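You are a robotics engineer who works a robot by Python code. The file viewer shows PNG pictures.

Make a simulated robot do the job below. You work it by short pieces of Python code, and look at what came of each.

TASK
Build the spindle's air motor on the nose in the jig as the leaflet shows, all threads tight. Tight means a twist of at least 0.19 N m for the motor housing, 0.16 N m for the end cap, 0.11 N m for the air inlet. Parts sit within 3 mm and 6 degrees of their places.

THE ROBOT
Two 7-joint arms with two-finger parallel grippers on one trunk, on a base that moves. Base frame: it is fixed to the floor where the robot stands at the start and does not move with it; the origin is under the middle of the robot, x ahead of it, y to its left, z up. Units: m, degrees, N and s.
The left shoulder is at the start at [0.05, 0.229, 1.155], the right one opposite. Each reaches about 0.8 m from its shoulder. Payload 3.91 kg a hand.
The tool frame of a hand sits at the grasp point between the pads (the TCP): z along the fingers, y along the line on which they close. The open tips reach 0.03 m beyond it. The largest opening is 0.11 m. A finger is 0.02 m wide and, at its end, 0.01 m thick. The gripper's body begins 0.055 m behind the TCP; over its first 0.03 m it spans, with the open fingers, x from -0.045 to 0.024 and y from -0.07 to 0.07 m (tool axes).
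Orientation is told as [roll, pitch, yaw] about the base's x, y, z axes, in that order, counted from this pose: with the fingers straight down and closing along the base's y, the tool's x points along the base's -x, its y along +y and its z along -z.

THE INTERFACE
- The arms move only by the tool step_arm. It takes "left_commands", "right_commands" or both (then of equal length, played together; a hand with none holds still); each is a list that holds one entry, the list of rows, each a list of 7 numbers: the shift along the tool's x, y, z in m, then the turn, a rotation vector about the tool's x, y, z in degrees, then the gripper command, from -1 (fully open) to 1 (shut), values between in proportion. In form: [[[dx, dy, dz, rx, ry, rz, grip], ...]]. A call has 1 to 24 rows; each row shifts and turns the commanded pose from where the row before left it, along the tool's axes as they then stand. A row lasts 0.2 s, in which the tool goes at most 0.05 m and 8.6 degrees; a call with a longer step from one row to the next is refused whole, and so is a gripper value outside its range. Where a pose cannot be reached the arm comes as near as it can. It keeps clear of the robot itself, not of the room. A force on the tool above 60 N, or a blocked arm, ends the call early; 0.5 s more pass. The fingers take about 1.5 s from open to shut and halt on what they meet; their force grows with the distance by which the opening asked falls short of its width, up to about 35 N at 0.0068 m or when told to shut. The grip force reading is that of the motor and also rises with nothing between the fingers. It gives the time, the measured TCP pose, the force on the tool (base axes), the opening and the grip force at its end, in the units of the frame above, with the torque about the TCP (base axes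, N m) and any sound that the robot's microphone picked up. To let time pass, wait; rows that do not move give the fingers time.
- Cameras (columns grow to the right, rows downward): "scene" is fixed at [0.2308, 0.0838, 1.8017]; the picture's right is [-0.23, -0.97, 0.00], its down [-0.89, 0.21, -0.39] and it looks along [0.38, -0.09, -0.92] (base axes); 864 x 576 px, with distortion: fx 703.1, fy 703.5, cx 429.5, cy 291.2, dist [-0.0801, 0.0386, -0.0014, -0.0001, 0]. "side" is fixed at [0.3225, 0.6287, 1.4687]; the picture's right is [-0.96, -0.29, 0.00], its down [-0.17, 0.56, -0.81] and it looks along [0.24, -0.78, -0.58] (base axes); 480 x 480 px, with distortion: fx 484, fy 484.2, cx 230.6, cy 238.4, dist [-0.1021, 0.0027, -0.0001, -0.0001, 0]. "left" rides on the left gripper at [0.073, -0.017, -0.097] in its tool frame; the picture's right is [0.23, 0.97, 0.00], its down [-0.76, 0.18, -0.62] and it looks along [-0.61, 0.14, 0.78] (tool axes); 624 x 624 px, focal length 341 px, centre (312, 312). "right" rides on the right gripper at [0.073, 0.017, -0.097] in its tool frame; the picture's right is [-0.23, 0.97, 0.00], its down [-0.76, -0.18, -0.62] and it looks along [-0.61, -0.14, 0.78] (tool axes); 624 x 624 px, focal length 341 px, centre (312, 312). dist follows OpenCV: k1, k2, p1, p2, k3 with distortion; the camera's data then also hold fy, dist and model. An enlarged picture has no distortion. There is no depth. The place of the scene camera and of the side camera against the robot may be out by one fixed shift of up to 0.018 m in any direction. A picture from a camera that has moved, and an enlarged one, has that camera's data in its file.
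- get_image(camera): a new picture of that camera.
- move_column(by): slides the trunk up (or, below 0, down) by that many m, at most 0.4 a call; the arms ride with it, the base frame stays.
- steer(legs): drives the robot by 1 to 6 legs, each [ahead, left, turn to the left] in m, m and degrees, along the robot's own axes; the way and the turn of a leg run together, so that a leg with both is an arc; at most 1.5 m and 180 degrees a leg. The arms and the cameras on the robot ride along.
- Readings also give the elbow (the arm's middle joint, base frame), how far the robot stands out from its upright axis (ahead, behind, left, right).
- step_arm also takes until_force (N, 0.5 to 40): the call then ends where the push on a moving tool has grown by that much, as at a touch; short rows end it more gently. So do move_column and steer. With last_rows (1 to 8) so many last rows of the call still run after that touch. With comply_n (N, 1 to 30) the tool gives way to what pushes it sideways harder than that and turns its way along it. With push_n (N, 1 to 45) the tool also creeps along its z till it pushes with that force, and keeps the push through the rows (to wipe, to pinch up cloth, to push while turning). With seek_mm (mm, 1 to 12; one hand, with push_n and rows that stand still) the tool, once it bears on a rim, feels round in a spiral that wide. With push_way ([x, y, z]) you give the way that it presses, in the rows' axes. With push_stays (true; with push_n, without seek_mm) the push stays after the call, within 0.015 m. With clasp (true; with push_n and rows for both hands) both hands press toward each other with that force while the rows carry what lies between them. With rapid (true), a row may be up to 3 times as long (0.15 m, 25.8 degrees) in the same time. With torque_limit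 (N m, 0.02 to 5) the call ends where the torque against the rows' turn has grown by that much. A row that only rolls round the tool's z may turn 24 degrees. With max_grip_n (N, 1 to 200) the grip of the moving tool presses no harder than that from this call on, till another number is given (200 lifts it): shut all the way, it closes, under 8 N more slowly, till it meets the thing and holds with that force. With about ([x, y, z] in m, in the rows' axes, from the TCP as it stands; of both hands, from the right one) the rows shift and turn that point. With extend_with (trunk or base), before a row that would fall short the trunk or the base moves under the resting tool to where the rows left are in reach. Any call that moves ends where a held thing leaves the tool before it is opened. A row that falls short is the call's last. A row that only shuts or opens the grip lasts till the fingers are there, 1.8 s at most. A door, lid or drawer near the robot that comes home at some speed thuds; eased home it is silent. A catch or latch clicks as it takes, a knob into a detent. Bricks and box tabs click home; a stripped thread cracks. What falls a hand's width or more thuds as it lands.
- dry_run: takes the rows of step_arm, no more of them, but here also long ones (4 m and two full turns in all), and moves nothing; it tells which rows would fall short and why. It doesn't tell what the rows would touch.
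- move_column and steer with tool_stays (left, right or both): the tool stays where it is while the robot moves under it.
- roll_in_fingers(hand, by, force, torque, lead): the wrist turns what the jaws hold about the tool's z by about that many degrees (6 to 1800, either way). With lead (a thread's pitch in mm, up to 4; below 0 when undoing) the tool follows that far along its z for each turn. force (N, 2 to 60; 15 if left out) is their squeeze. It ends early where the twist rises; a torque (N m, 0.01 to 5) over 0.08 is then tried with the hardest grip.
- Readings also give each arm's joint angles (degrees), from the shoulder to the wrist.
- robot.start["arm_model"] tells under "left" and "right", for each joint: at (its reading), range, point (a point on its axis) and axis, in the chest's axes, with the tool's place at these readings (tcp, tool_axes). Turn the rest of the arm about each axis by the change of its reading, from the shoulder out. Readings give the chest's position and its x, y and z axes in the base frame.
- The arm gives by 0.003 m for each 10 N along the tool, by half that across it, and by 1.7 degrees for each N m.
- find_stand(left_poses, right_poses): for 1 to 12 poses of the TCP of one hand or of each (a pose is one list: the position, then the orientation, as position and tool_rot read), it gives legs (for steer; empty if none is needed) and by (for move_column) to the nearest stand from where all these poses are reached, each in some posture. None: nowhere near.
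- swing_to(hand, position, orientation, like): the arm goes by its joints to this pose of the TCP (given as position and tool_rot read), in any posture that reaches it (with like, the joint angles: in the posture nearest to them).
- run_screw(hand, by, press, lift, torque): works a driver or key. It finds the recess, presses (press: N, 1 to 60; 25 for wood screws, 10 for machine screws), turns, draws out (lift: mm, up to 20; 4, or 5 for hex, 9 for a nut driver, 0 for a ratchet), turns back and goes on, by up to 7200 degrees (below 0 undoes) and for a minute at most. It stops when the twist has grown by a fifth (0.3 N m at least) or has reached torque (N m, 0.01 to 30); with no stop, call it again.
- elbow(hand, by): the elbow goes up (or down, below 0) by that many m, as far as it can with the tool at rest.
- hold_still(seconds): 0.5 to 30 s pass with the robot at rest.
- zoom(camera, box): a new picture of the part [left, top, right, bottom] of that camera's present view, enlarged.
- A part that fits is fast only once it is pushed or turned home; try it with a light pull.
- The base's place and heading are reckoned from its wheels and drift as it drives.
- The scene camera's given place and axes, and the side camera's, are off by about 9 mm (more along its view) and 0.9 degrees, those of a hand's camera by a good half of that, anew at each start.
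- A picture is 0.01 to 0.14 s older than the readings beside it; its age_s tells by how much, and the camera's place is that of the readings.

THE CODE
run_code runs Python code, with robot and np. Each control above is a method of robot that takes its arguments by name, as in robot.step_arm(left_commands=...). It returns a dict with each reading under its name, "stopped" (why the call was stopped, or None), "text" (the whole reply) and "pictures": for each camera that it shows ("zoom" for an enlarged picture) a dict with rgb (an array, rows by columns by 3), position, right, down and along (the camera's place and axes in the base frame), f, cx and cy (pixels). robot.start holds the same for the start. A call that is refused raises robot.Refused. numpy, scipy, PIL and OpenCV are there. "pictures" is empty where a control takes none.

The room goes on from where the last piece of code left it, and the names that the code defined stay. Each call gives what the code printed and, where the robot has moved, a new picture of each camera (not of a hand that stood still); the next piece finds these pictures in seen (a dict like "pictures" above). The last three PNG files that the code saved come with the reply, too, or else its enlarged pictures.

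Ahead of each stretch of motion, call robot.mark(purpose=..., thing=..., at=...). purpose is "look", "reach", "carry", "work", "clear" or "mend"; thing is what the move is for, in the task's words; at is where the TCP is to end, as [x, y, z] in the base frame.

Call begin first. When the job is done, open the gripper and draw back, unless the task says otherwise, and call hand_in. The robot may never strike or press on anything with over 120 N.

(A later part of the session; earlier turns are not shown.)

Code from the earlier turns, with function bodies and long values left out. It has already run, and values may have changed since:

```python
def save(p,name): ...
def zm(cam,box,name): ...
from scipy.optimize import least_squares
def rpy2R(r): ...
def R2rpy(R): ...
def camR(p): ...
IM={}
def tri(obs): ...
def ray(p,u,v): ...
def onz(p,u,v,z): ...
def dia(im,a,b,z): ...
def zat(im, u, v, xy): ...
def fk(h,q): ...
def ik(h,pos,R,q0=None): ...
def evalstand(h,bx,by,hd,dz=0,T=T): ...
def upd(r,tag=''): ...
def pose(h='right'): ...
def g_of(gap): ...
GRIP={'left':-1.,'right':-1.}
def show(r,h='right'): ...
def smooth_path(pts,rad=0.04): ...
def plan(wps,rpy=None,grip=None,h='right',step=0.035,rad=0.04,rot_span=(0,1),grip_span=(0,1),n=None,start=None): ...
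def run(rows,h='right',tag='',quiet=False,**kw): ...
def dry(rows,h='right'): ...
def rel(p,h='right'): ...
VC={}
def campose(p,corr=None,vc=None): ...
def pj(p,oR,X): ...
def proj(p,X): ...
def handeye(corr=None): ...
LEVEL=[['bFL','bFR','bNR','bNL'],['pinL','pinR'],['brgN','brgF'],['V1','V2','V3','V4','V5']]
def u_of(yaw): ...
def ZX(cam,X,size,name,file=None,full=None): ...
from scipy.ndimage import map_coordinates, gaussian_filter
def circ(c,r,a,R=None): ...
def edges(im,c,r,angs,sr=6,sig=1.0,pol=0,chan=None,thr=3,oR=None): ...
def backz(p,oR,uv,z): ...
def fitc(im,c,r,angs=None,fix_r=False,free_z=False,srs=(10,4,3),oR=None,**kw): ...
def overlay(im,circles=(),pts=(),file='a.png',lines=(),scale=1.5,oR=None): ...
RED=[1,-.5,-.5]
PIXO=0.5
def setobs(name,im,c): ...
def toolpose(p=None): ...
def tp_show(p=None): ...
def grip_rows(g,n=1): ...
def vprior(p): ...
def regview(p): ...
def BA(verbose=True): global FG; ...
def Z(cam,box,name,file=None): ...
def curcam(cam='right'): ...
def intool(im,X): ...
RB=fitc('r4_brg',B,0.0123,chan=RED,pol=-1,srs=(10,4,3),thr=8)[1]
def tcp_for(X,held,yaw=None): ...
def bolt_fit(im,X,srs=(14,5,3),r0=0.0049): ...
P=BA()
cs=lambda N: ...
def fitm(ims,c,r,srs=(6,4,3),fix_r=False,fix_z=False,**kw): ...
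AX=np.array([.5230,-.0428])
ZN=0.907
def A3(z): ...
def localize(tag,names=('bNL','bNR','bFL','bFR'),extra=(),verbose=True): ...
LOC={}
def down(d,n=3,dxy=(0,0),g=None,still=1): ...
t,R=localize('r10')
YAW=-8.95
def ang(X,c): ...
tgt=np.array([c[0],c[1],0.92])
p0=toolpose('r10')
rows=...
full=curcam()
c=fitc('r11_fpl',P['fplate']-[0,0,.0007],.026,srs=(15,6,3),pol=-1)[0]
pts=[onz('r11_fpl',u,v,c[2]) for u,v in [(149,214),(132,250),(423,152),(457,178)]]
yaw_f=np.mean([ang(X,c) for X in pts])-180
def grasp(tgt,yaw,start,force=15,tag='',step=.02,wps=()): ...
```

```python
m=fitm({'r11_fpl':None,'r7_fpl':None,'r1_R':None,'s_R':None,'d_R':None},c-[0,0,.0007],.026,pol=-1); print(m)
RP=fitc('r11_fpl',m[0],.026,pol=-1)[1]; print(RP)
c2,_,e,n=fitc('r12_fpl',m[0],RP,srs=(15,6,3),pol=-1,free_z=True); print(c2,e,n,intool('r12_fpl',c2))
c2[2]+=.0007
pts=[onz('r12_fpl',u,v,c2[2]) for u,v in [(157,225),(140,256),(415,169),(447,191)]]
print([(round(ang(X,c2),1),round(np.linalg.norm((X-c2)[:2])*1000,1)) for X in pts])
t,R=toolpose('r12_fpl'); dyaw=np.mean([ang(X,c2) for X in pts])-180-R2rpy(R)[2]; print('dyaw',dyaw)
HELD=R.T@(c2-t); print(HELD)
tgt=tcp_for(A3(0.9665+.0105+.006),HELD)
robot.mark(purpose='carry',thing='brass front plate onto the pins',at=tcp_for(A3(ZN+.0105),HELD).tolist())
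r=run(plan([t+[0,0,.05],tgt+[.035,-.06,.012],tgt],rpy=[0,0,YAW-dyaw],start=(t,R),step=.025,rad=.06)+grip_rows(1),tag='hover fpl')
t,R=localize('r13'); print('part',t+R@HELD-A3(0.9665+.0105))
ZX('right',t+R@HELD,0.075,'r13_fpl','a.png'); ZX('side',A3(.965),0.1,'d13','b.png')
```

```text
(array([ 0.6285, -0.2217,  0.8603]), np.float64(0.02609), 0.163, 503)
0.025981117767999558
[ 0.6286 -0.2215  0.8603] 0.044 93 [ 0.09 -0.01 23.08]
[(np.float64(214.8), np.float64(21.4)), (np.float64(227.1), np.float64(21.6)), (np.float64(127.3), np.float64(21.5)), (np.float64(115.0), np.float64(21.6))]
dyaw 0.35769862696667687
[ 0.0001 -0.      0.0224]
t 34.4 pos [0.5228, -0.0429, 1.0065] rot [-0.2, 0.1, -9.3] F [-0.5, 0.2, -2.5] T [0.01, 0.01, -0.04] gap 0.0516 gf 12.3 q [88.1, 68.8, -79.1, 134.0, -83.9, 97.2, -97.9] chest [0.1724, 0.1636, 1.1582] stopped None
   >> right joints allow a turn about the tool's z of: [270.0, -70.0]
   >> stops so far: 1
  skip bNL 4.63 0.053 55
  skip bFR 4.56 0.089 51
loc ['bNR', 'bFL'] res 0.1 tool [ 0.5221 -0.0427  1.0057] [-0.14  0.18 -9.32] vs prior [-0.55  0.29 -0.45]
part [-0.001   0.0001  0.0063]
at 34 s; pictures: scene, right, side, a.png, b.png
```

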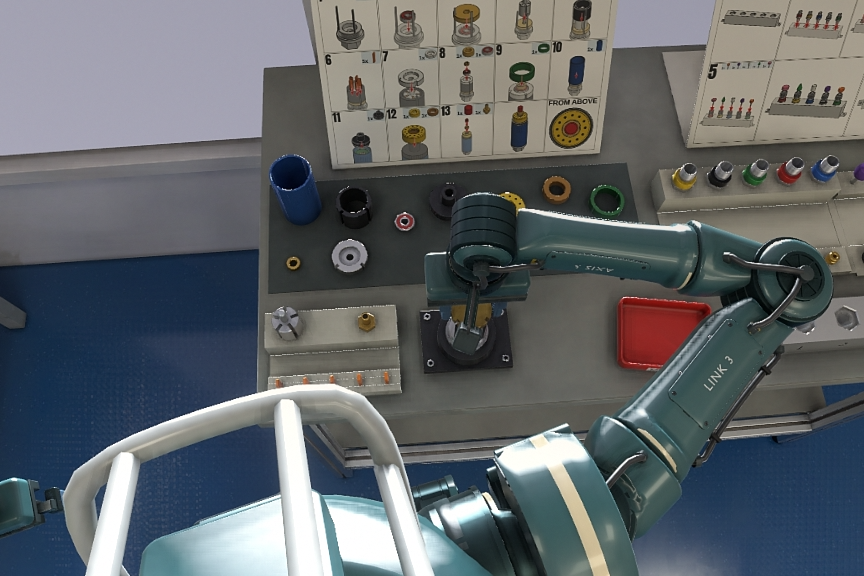

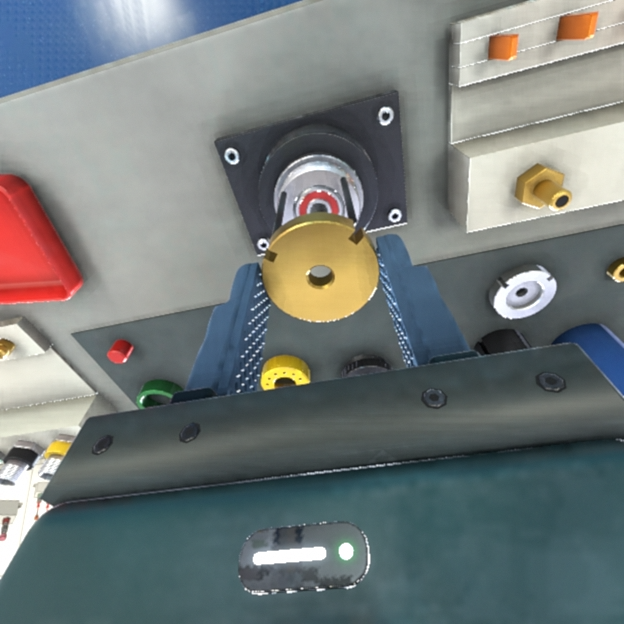

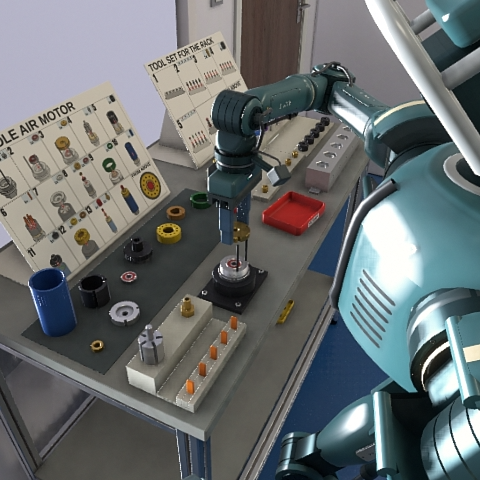

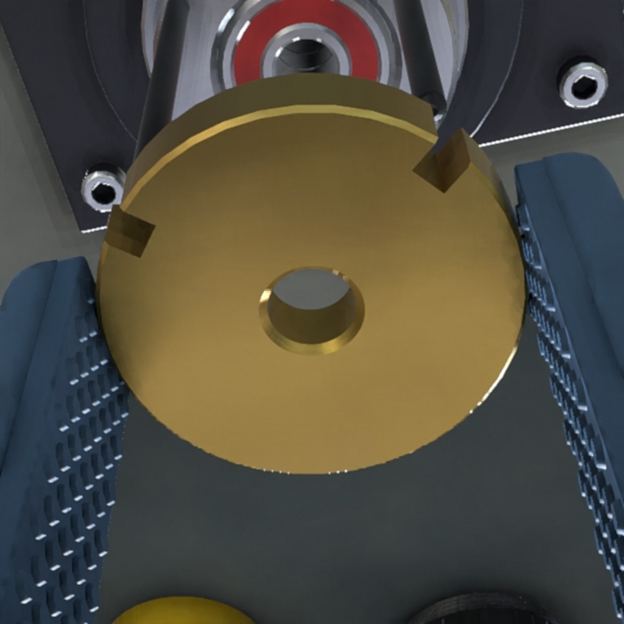

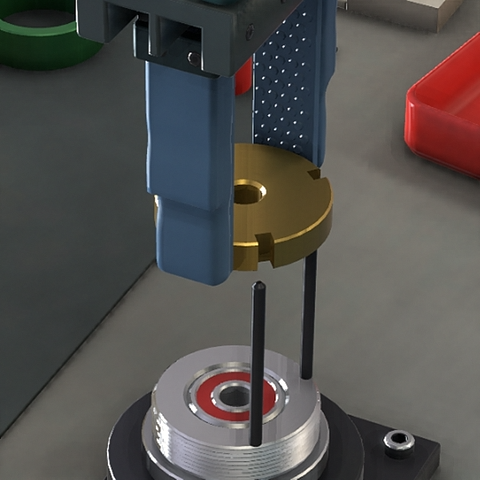

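```python
def edges(im,c,r,angs,sr=6,sig=1.0,pol=0,chan=None,thr=3,oR=None,log=False,R=None):
    p=IM[im]; oR=oR or campose(p); key='_g%g%d'%(sig,log)
    if key not in p:
        G=p['rgb'].astype(np.float32)
        if log: G=60*np.log(G+8)
        p[key]=gaussian_filter(G,(sig,sig,0))
    G=p[key]; angs=np.asarray(angs,float); uv=pj(p,oR,circ(c,r,angs,R)); t=pj(p,oR,circ(c,r,angs+.1,R))-uv; t/=np.linalg.norm(t,axis=1)[:,None]
    n=np.c_[t[:,1],-t[:,0]]; n*=np.sign(np.sum(n*(pj(p,oR,circ(c,r*1.01,angs,R))-uv),1))[:,None]
    s=np.arange(-sr,sr+.01,.25); out=[]; H,W=G.shape[:2]
    for a,x,nn in zip(angs,uv,n):
        pts=x+s[:,None]*nn
        if pts.min()<1 or pts[:,0].max()>W-2 or pts[:,1].max()>H-2: continue
        pr=np.stack([map_coordinates(G[...,k],[pts[:,1]-PIXO,pts[:,0]-PIXO],order=1) for k in range(3)],1); d=(pr[4:]-pr[:-4])
        g=np.linalg.norm(d,axis=1)/1.73 if chan is None and pol==0 else (d@np.array(chan if chan is not None else [1/3]*3))*(pol or 1)
        i=int(np.argmax(g))
        if g[i]<thr or i==0 or i==len(g)-1: continue
        lo,hi=max(i-4,0),min(i+5,len(g)); w=np.clip(g[lo:hi]-.6*g[i],0,None); out.append(x+nn*(w@s[2:-2][lo:hi])/w.sum())
    return np.array(out).reshape(-1,2)
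def bolt_fit(im,X,srs=(14,5,3),r0=0.00495):
    c,rr,e,n=fitc(im,X,r0,pol=-1,srs=srs[:2],thr=6,angs=np.arange(0,360,5),log=True,fix_r=True)
    return fitc(im,c,r0,pol=-1,srs=(2,2),thr=5,angs=np.arange(0,360,5),log=True)
for b in LEVEL[0]: print(b,bolt_fit('r13_'+b,P[b],srs=(22,6,3)))
def localize(tag,names=('bNL','bNR','bFL','bFR'),extra=(),verbose=True):
    full=curcam(); key=('right',full['view']); pr=vprior(full); obs=[]
    for b in names:
        u,v=proj(full,P[b])[0]
        if not(8<u<616 and 8<v<400): continue
        nm=tag+'_'+b; ZX('right',P[b],0.03,nm,full=full)
        try: c,rr,e,n=bolt_fit(nm,P[b],srs=(22,6,3))
        except Exception as ex: continue
        ok=abs(rr-.00497)<.00012 and e<.07 and n>=40
        if verbose and not ok: print('  skip',b,round(rr*1000,2),e,n)
        if ok: obs.append((nm,b,proj(nm,c)[0]))
    def res(v):
        r=[(v-pr)/np.array([.0007]*3+list(np.radians([.08]*3)))]
        for nm,b,uv in obs: r.append((pj(IM[nm],campose(IM[nm],None,{key:v}),P[b])[0]-uv)/1.0)
        for nm,X,uv in extra: r.append((pj(IM[nm],campose(IM[nm],None,{key:v}),X)[0]-uv)/1.5)
        return np.concatenate(r)
    s=least_squares(res,pr,x_scale=.001); VC[key]=s.x; IM[tag]=full; LOC[tag]=obs
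    t,R=toolpose(full)
    if verbose: print('loc',[o[1] for o in obs],'res',np.abs(s.fun[6:]).max().round(1) if obs else None,'tool',t,R2rpy(R).round(2),'vs prior',((s.x-pr)[:3]*1000).round(2))
    return t,R
t,R=localize('r13'); c3,_,e,n=fitc('r13_fpl',t+R@HELD-[0,0,.0007],RP,srs=(8,4,3),pol=-1,free_z=True); c3[2]+=.0007; print(c3,e,n,intool('r13_fpl',c3),'part',c3-A3(0.9665+.0105))
pts=[onz('r13_fpl',u,v,c3[2]) for u,v in [(155,226),(139,257),(413,171),(444,192)]]
print([(round(ang(X,c3),1),round(np.linalg.norm((X-c3)[:2])*1000,1)) for X in pts],np.mean([ang(X,c3) for X in pts])-180)
overlay('d13',[(c3-[0,0,.0007],.026),(c3-[0,0,.0105],.026)],pts+[P['pinL'],P['pinR']],file='a.png',scale=2.4)
```

```text
bFL (array([0.5648, 0.0033, 0.8627]), np.float64(0.004974833187432218), 0.035, 68)
bFR (array([ 0.5485, -0.0997,  0.8627]), np.float64(0.004964476322954648), 0.033, 44)
bNR (array([ 0.4812, -0.089 ,  0.8628]), np.float64(0.004977843514652925), 0.027, 69)
bNL (array([0.4975, 0.014 , 0.8627]), np.float64(0.004979141867676047), 0.033, 70)
loc ['bNL', 'bNR', 'bFL', 'bFR'] res 0.5 tool [ 0.5221 -0.0427  1.0056] [-0.14  0.18 -9.3 ] vs prior [-0.55  0.26 -0.52]
[ 0.522  -0.0427  0.9834] 0.05 84 [ 0.11  0.05 22.26] part [-0.001   0.0001  0.0064]
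[(np.float64(214.9), np.float64(21.6)), (np.float64(227.1), np.float64(21.7)), (np.float64(127.3), np.float64(21.5)), (np.float64(115.4), np.float64(21.6))] -8.851194329537236
at 34 s; pictures: a.png
```

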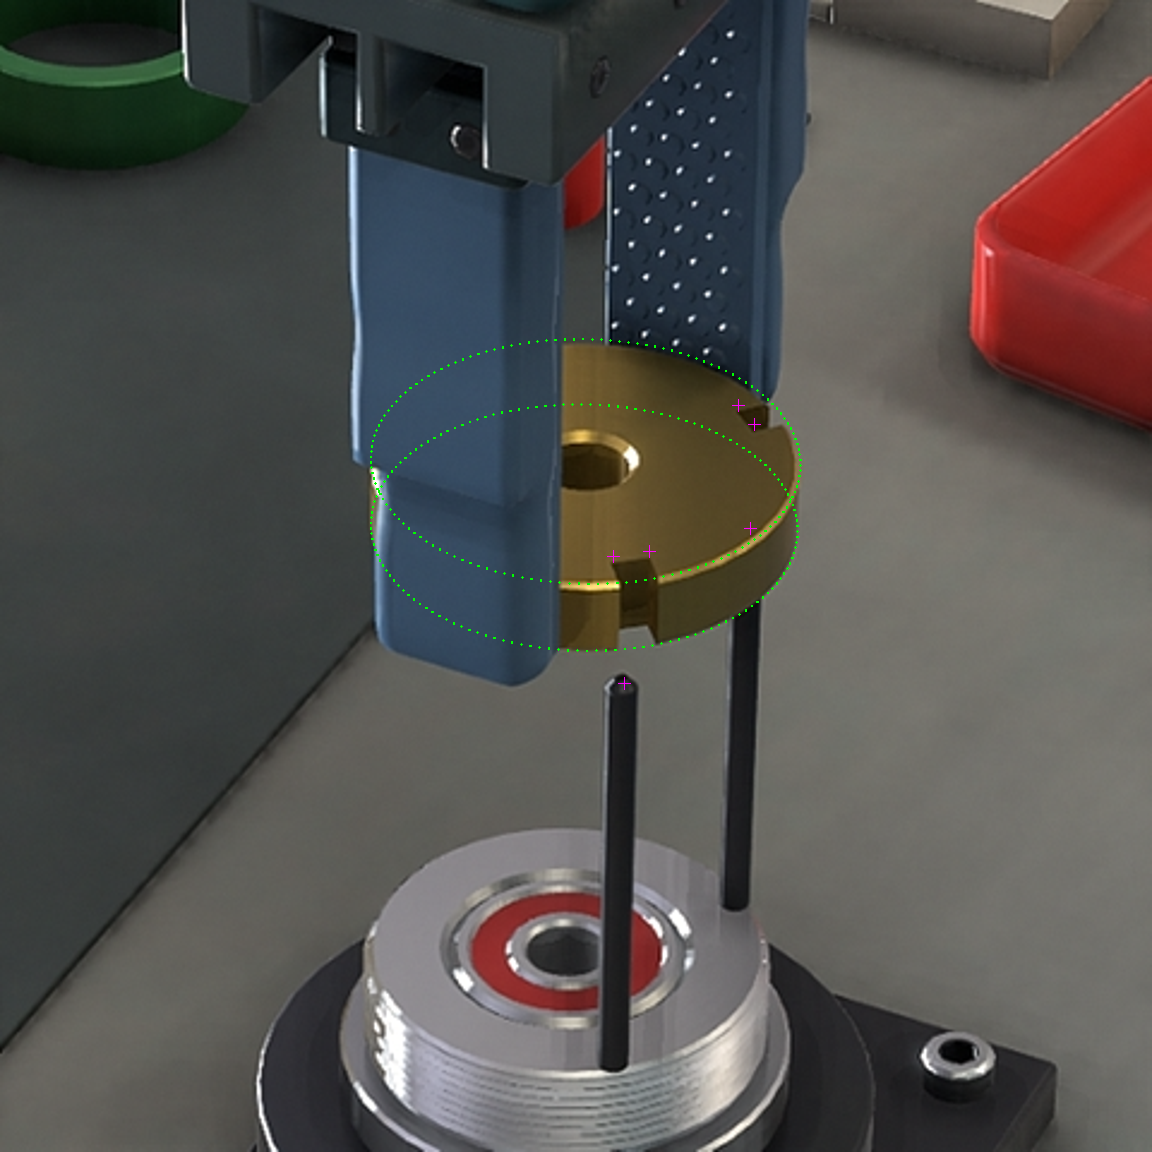

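```python
r=run(down(0.004,1,(0.001,-0.0001),still=0)+down(0.064,14),tag='ins fpl',until_force=4)
t,R=localize('r14'); print('part',t+R@HELD-A3(ZN+.0105))
ZX('right',t+R@HELD,0.08,'r14_fpl','a.png'); ZX('side',A3(.925),0.1,'d14','b.png')
```

```text
t 38.2 pos [0.5255, -0.0429, 0.9397] rot [-0.2, 0.0, -9.3] F [0.0, 0.6, -0.1] T [0.0, 0.02, 0.0] gap 0.0516 gf 12.3 q [79.3, 69.0, -84.8, 133.9, -95.9, 89.3, -98.8] chest [0.1722, 0.1636, 1.1586] stopped stopped in row 16 (right hand): the force on the tool changed by as much as was asked; the commanded pose now lies on the row's line, as far along as the tool got
   >> right joints allow a turn about the tool's z of: [270.0, -70.0]
   >> stops so far: 1
   >> stopped in row 16 (right hand): the force on the tool changed by as much as was asked; the commanded pose now lies on the row's line, as far along as the tool got
  skip bFR 28.87 0.0 4
loc ['bNL', 'bNR', 'bFL'] res 0.1 tool [ 0.524  -0.043   0.9391] [-0.1   0.19 -9.3 ] vs prior [-0.87  0.31 -0.57]
part [ 0.0009 -0.0002 -0.0008]
at 38 s; pictures: scene, right, side, a.png, b.png
```

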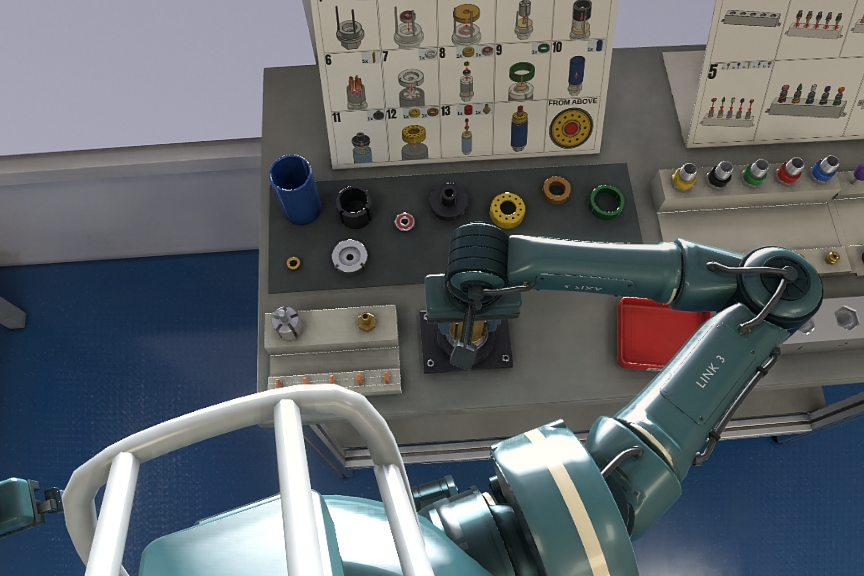

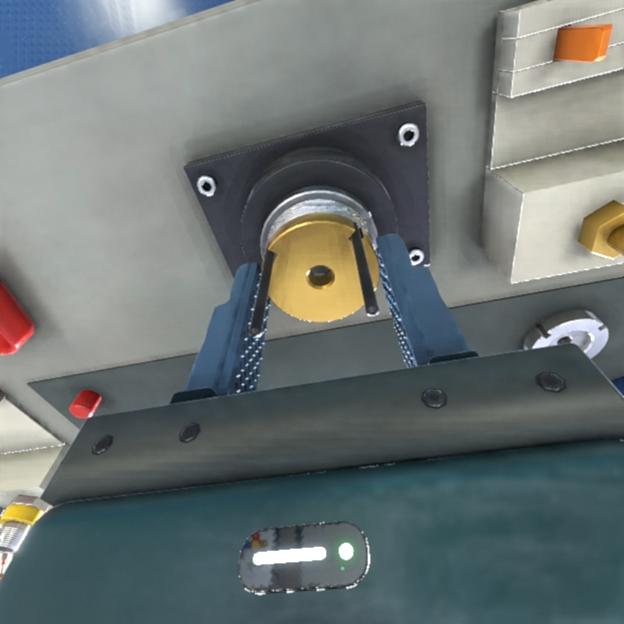

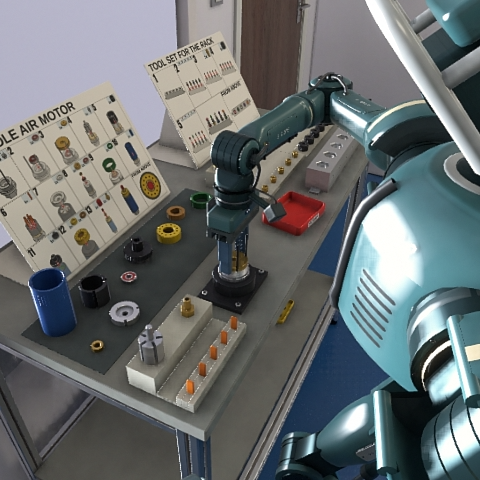

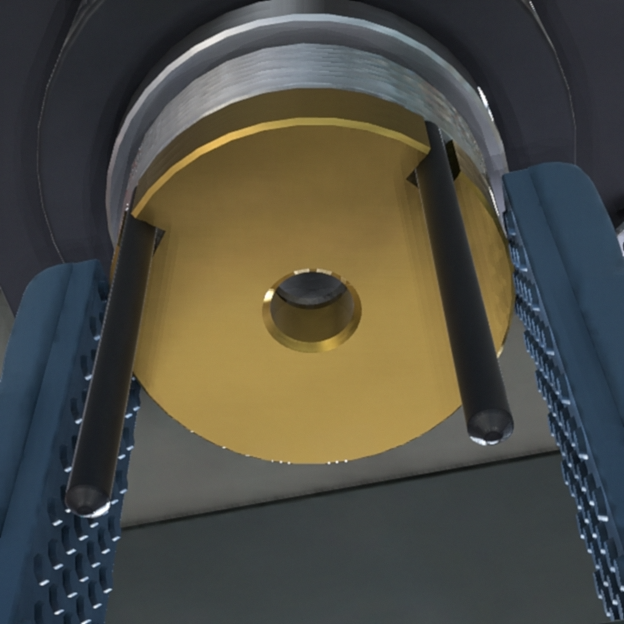

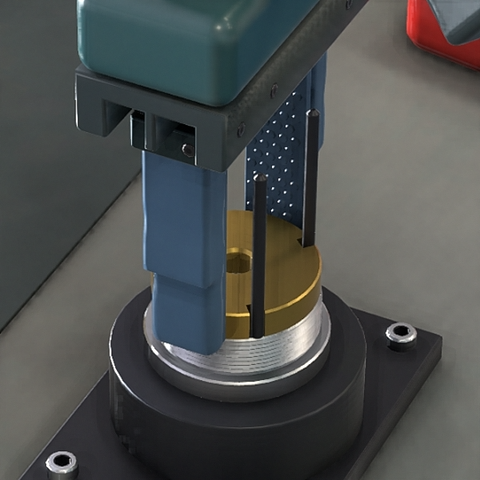

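```python
R=pose()[1]; v=R.T@np.array([-0.0008,0.0002,0])
r=run([[*map(float,v),0,0,0,1.]]+grip_rows(1,1)+grip_rows(g_of(0.062)),tag='rel fpl',quiet=True)
robot.mark(purpose='reach',thing='rotor',at=[float(P['rotor'][0]),float(P['rotor'][1]),0.964])
p0=toolpose(); tgt=np.array([*P['rotor'][:2],1.0])
rows=plan([p0[0]+[0.003,0,.085],tgt+[-.005,-.03,.02],tgt],rpy=[0,0,YAW],grip=g_of(0.028),start=p0,step=.028,rad=.035,grip_span=(.35,.85))
r=run(rows,tag='pre rotor'); tp_show()
ZX('right',P['rotor']-[0,0,.025],0.065,'r15_rot','a.png'); ZX('scene',A3(.915),0.09,'s15','b.png'); ZX('side',A3(.925),0.1,'d15','c.png')
```

```text
t 42.6 pos [0.5817, 0.191, 0.9999] rot [-0.1, 0.2, -8.9] F [0.6, 0.1, 0.0] T [-0.01, -0.01, 0.0] gap 0.0288 gf 0.0 q [89.9, 19.8, -83.4, 101.9, -88.6, 96.5, -81.8] chest [0.1717, 0.1625, 1.1541] stopped None
   >> right joints allow a turn about the tool's z of: [250.0, -90.0]
   >> stops so far: 1
camtool [0.5814 0.1913 1.0004] [-0.06  0.2  -8.84]
at 43 s; pictures: scene, right, side, a.png, b.png, c.png
```

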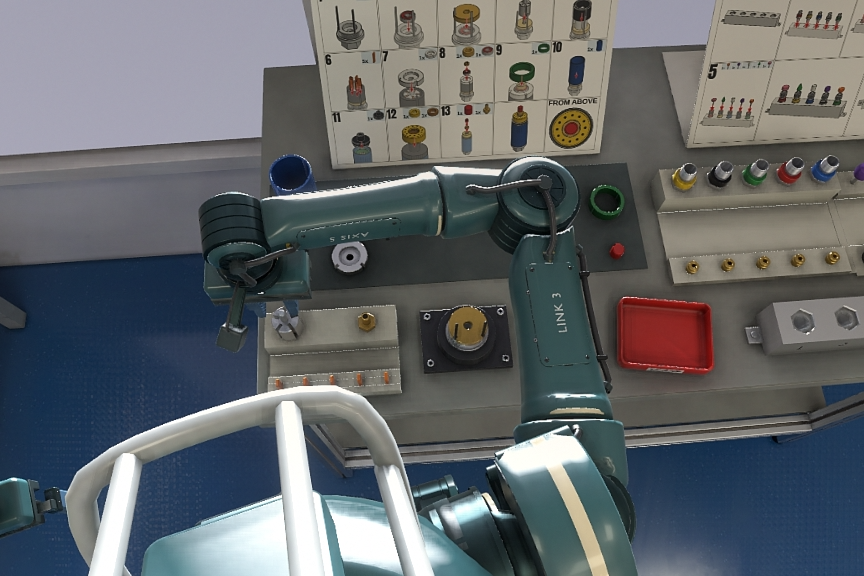

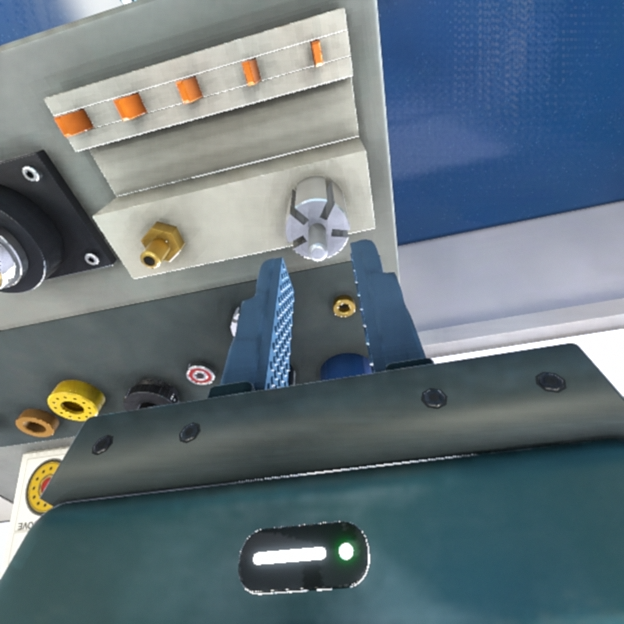

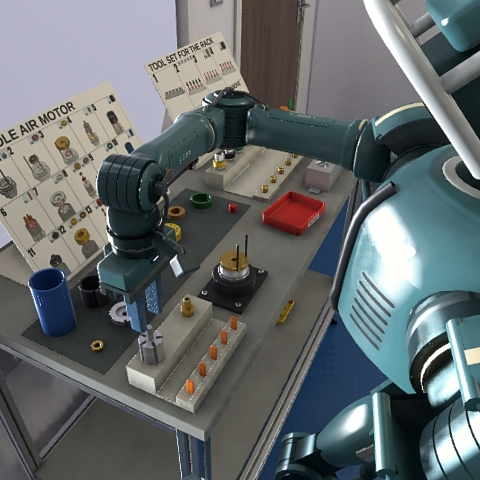

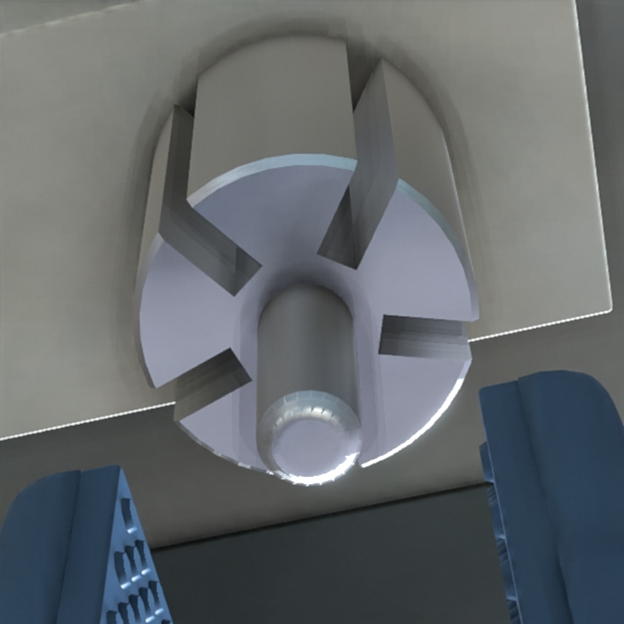

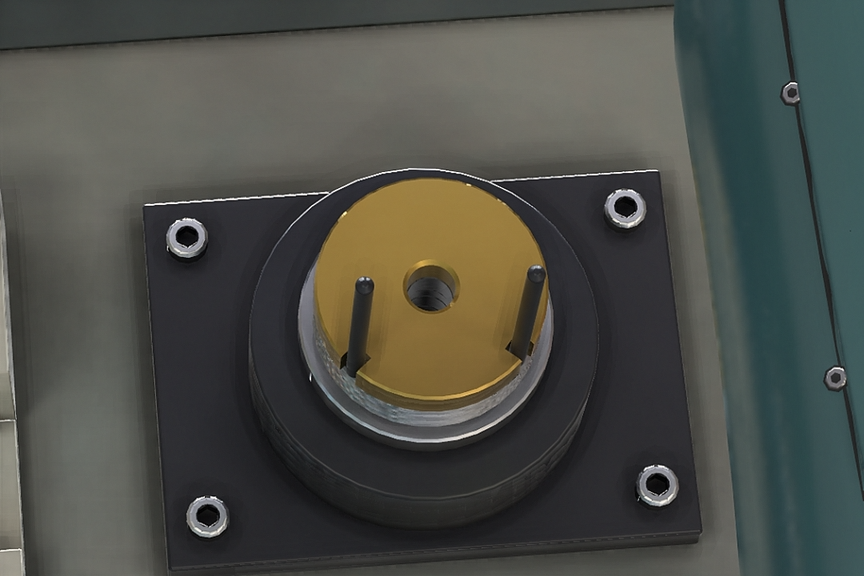

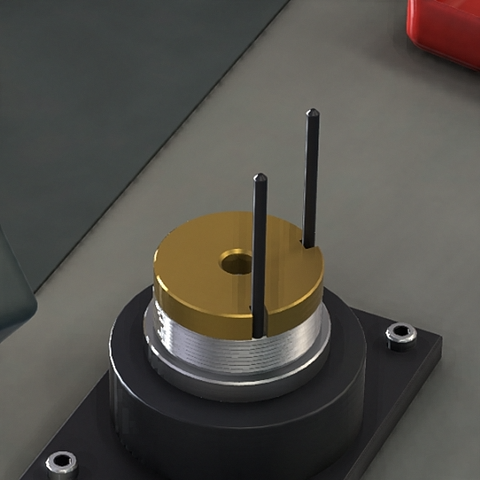

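```python
print('plate',fitm({'s15':None,'d15':None},A3(.9163),.026))
t,R=localize('r15',names=('bNL','bFL'))
full=curcam()
for n in ['V1','V2','V3','V4','V5']: ZX('right',P[n]-[0,0,.01],.04,'r15_'+n,full=full)
ZX('right',P['inlet']-[0,0,.012],.05,'r15_inlet',full=full); ZX('right',P['spacer'],.04,'r15_spacer',full=full)
print('brgF',ZX('right',P['brgF'],.04,'r15_brgF',full=full) and fitc('r15_brgF',P['brgF'],RB,chan=RED,pol=-1,srs=(12,4,3),thr=8))
c0=np.array([.5803,.1916,.9298])
m=fitm({'r15_rot':None,'s_rack':None,'d_rack':None,'l0_rack':None},c0,.0178,srs=(12,5,3),pol=-1); print(m)
c=m[0]
print(fitc('r15_rot',c,m[1],srs=(10,4,3),pol=-1))
pts=[onz('r15_rot',u,v,c[2]+.0005) for u,v in [(262,266),(234,296),(317,254),(356,269),(383,315),(378,354),(230,348),(252,380)]]
print([(round(ang(X,c),1),round(np.linalg.norm((X-c)[:2])*1000,1)) for X in pts],[round(1000*np.linalg.norm(pts[i]-pts[i+1]),2) for i in (0,2,4,6)])
overlay('r15_rot',[(c,m[1]),(c-[0,0,.039],m[1]),(c+[0,0,.0245],.0035),(c+[0,0,.0225],.005),(c,.005)],file='a.png')
save(IM['r15_V1'],'b.png'); save(IM['r15_V4'],'c.png')
```

```text
plate (array([ 0.5227, -0.0426,  0.916 ]), np.float64(0.02608), 0.164, 218)
loc ['bNL', 'bFL'] res 0.2 tool [0.5806 0.1921 0.9999] [-0.01  0.25 -8.86] vs prior [-0.77  0.65 -0.41]
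brgF (array([0.7203, 0.0017, 0.8588]), np.float64(0.012058975815739382), 0.059, 120)
(array([0.5808, 0.1916, 0.9289]), np.float64(0.01773), 0.187, 307)
(array([0.5807, 0.1912, 0.9289]), np.float64(0.018068483584412064), 0.024, 67)
[(np.float64(195.1), np.float64(8.3)), (np.float64(224.9), np.float64(8.6)), (np.float64(153.8), np.float64(7.9)), (np.float64(122.0), np.float64(7.8)), (np.float64(77.7), np.float64(7.6)), (np.float64(44.6), np.float64(7.8)), (np.float64(264.0), np.float64(8.7)), (np.float64(292.9), np.float64(8.6))] [np.float64(4.35), np.float64(4.31), np.float64(4.4), np.float64(4.33)]
at 43 s; pictures: a.png, b.png, c.png
```

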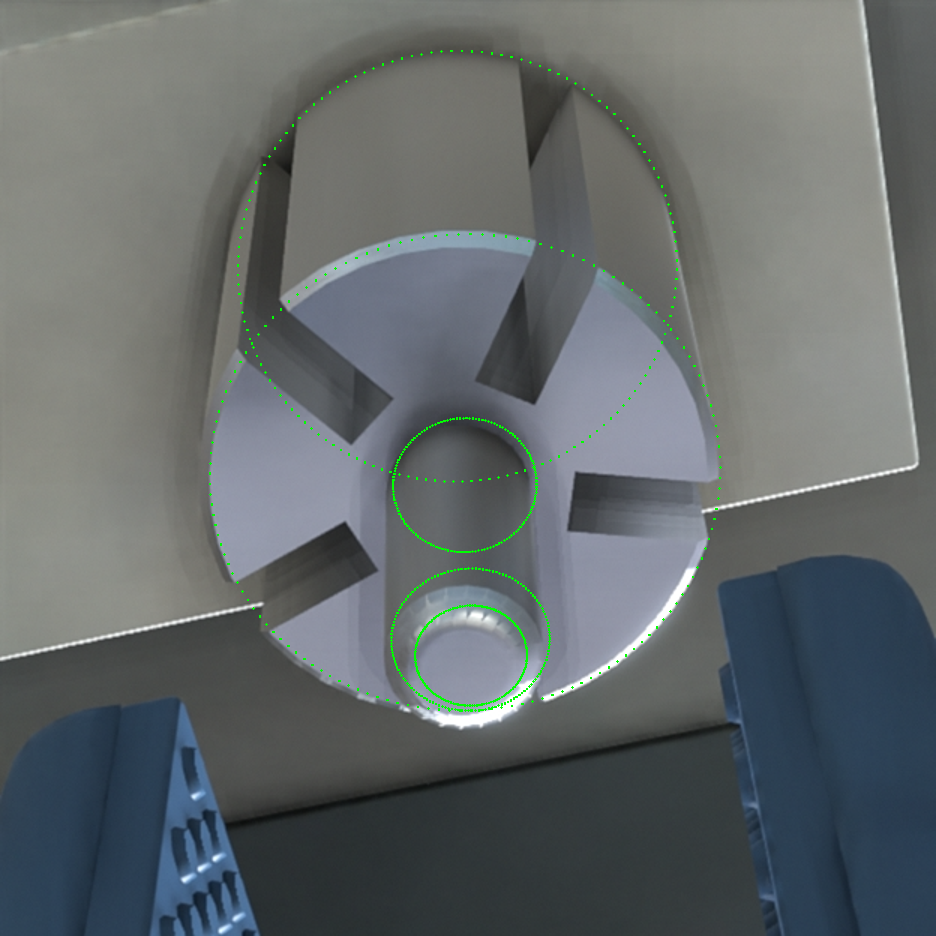

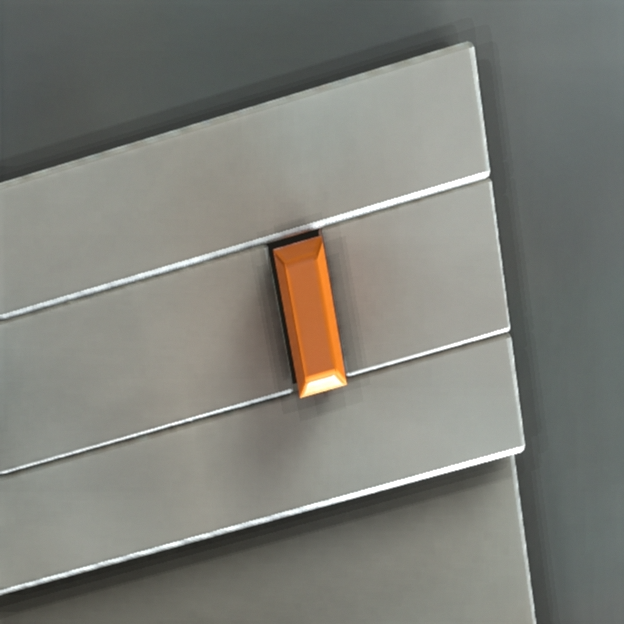

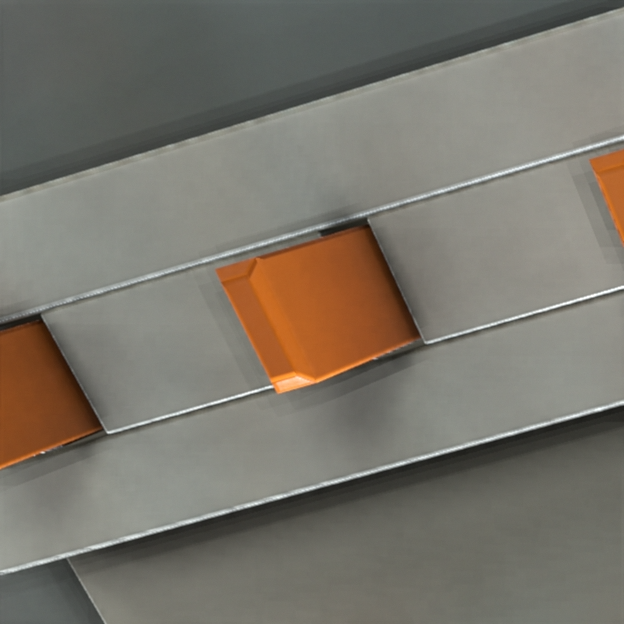

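```python
def fit_slots(im,uvs,c,z=None,rin=None,w=None):
    "uvs: pairs of inner slot corners (pixel)"
    p=IM[im]; oR=campose(p); uvs=np.array(uvs,float); X=backz(p,oR,uvs,c[2]); cc=np.array(c,float)
    mids=(X[0::2]+X[1::2])/2; a=np.array([ang(m,cc) for m in mids]); th=a[0]; ks=np.round((a-th)/72)
    sg=np.array([np.sign(np.cross(mids[i//2][:2]-cc[:2],X[i][:2]-mids[i//2][:2])) for i in range(len(X))])
    def model(x):
        A=np.radians(x[3]*1000+72*np.repeat(ks,2)); ri=x[4] if rin is None else rin; ww=x[5] if w is None else w
        return np.c_[x[0]+ri*np.cos(A)-sg*ww/2*np.sin(A),x[1]+ri*np.sin(A)+sg*ww/2*np.cos(A),np.full(len(A),x[2] if z is None else z)]
    s=least_squares(lambda x:(pj(p,oR,model(x))-uvs).ravel(),[*cc,th/1000,.0079,.00435],x_scale=.001)
    x=s.x; return np.array([x[0],x[1],x[2] if z is None else z]),(x[3]*1000)%72,x[4],x[5],np.abs(s.fun).max().round(1)
fs=fit_slots('r15_rot',[(262,266),(234,296),(317,254),(356,269),(383,315),(378,354),(230,348),(252,380)],c,z=.9296); print(fs)
cr=fs[0]
r=grasp(np.array([cr[0],cr[1],0.9635]),YAW,toolpose('r15'),force=25,tag='rotor')
t,R=localize('r16',names=('bNL','bFL'))
ZX('right',cr,0.065,'r16_rot','a.png'); ZX('side',cr,0.1,'d16','b.png')
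```

```text
(array([0.5807, 0.1911, 0.9296]), np.float64(62.9817472606297), np.float64(0.007888577778733977), np.float64(0.004345813703743571), np.float64(0.7))
t 45.4 pos [0.5807, 0.1898, 0.9643] rot [0.0, -0.2, -9.2] F [0.9, -0.8, 0.3] T [-0.03, 0.02, 0.0] gap 0.0094 gf 22.6 q [86.6, 20.2, -86.2, 102.5, -92.7, 93.4, -81.6] chest [0.1717, 0.1624, 1.1541] stopped None
   >> right joints allow a turn about the tool's z of: [250.0, -90.0]
   >> stops so far: 1
loc ['bFL'] res 0.1 tool [0.5808 0.1909 0.9638] [-0.04 -0.13 -9.16] vs prior [-0.03  0.47 -0.5 ]
at 45 s; pictures: scene, right, side, a.png, b.png
```

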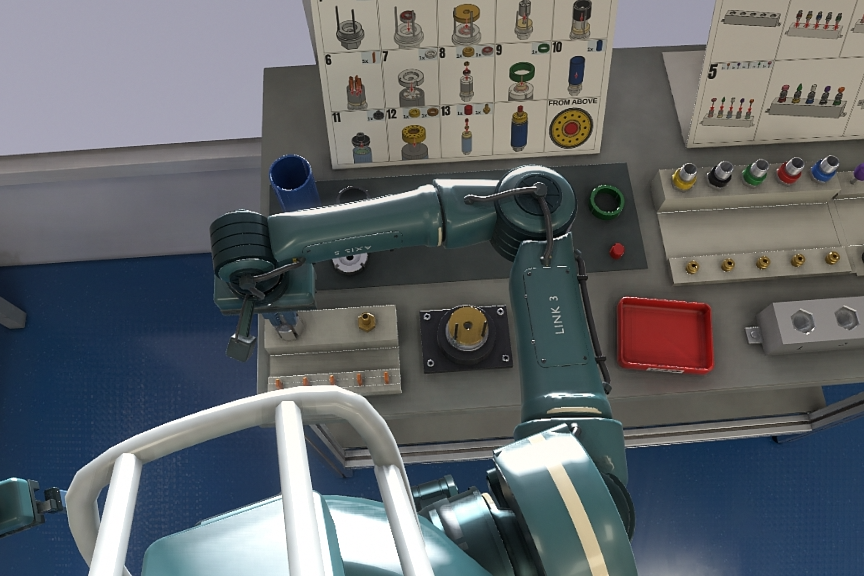

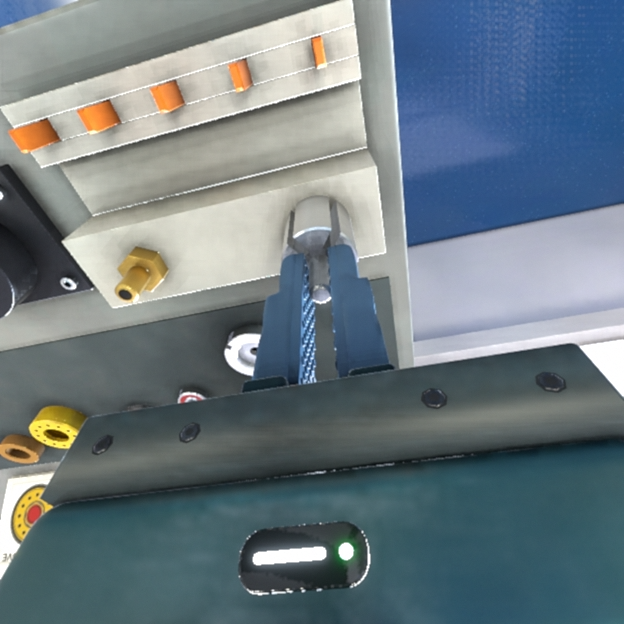

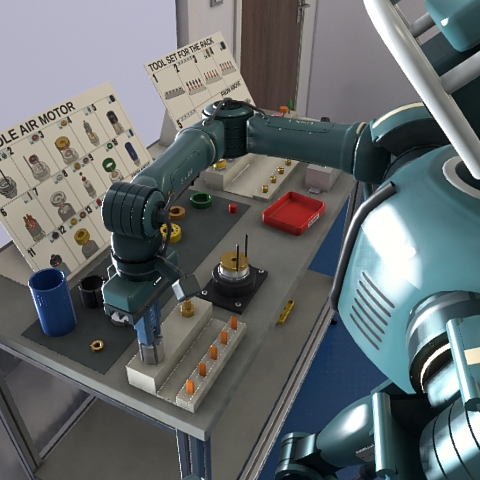

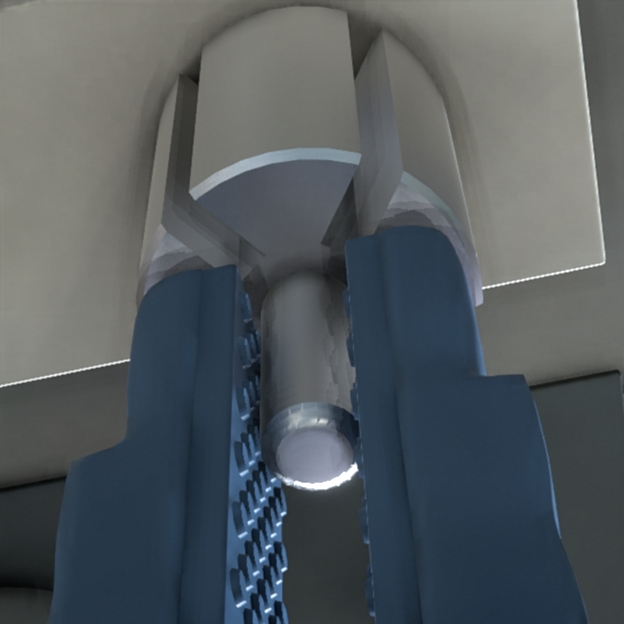

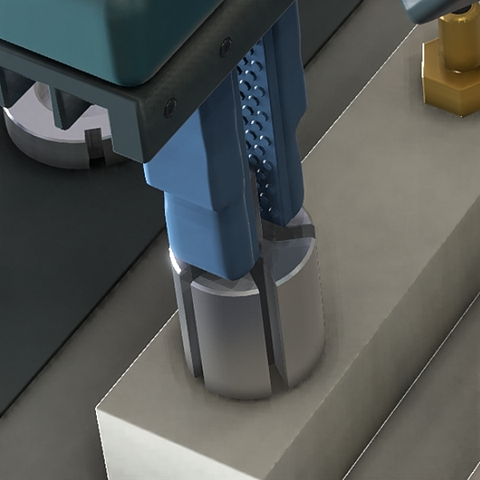

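```python
c2,_,e,n=fitc('r16_rot',cr-[0,0,.0007],.01805,angs=np.r_[np.arange(145,198,1.5),np.arange(216,240,1.5),np.arange(100,125,1.5)],srs=(10,4,3),pol=-1,fix_r=True); print(c2,e,n)
HELD=R.T@(np.array([c2[0],c2[1],.9296])-t); print(HELD)
tgt=tcp_for(A3(0.9296+.085),HELD)
robot.mark(purpose='carry',thing='rotor into the front plate and bearing',at=tcp_for(A3(.957),HELD).tolist())
r=run(plan([t+[0,0,.09],tgt],rpy=[0,0,YAW],start=(t,R),step=.022,rad=.04)+grip_rows(1),tag='hover rotor')
t,R=localize('r17'); print('part',t+R@HELD-A3(0.957))
ZX('right',t+R@HELD-[0,0,.03],0.09,'r17_rot','a.png'); ZX('side',A3(.96),0.13,'d17','b.png')
```

```text
[0.5807 0.1908 0.9289] 0.017 53
[ 0.0002 -0.0001  0.0342]
t 49.2 pos [0.5226, -0.0437, 1.0491] rot [0.0, -0.1, -9.1] F [0.1, -0.5, -1.8] T [0.0, 0.0, 0.03] gap 0.0094 gf 22.9 q [89.1, 67.2, -71.2, 132.3, -78.1, 103.5, -97.2] chest [0.1722, 0.1631, 1.1618] stopped None
   >> right joints allow a turn about the tool's z of: [270.0, -70.0]
   >> stops so far: 1
loc ['bNL', 'bNR', 'bFL', 'bFR'] res 0.4 tool [ 0.523  -0.0433  1.0488] [-0.04 -0.1  -9.08] vs prior [ 0.05  0.11 -0.09]
part [-0.0001 -0.0005  0.0576]
at 49 s; pictures: scene, right, side, a.png, b.png
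```

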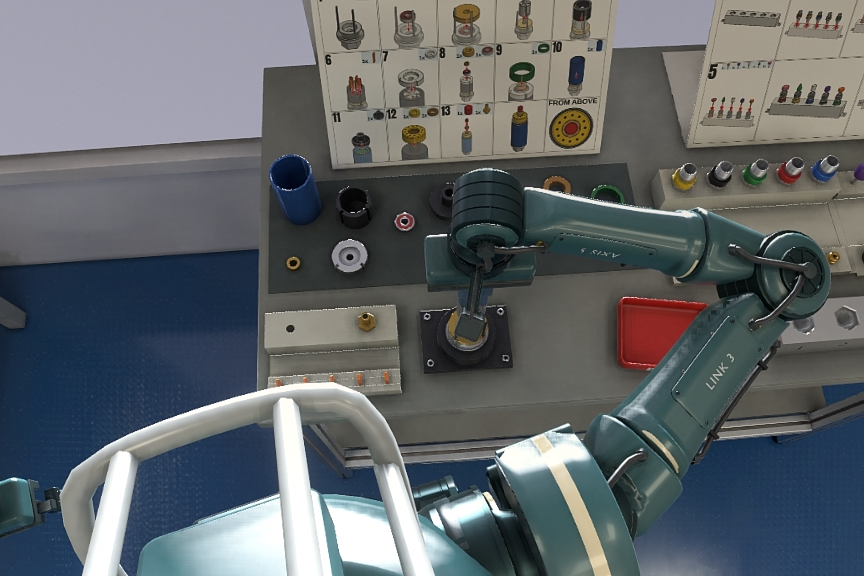

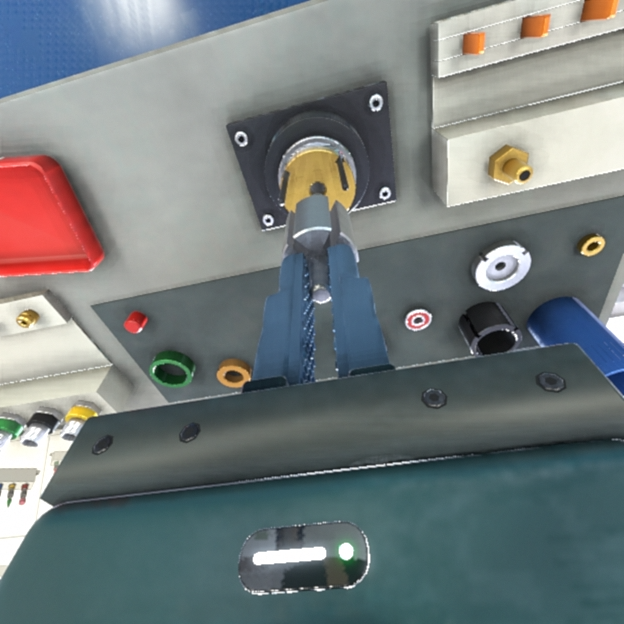

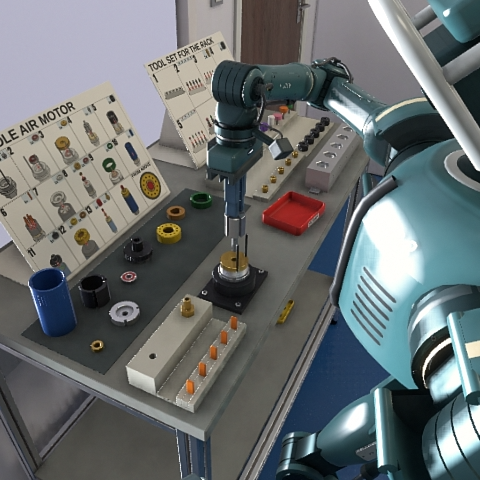

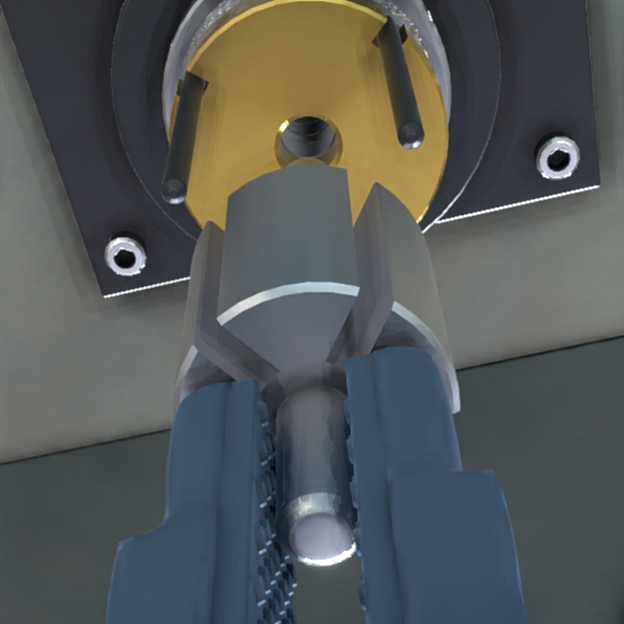

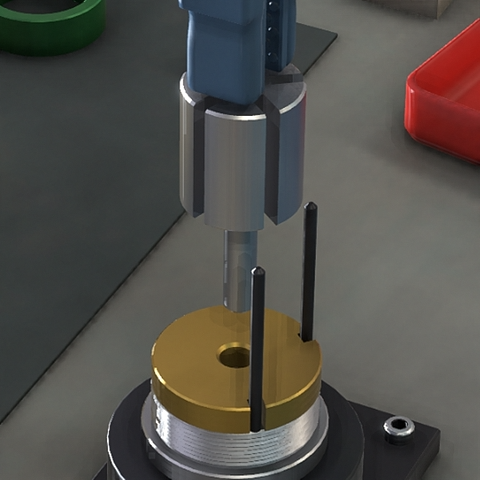

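```python
ct=t+R@HELD
ZX('side',A3(.95),0.06,'d17b')
L=.040
cs=[(ct-[0,0,.0007],.018),(ct-[0,0,.0395],.018),(ct-[0,0,.040+L-.002],.005),(ct-[0,0,.040+L],.0035),(A3(.917),.0062,(255,0,0))]
overlay('d17b',cs,file='a.png',scale=2.2); overlay('r17_rot',cs,file='b.png')
```

```text
at 49 s; pictures: a.png, b.png
```

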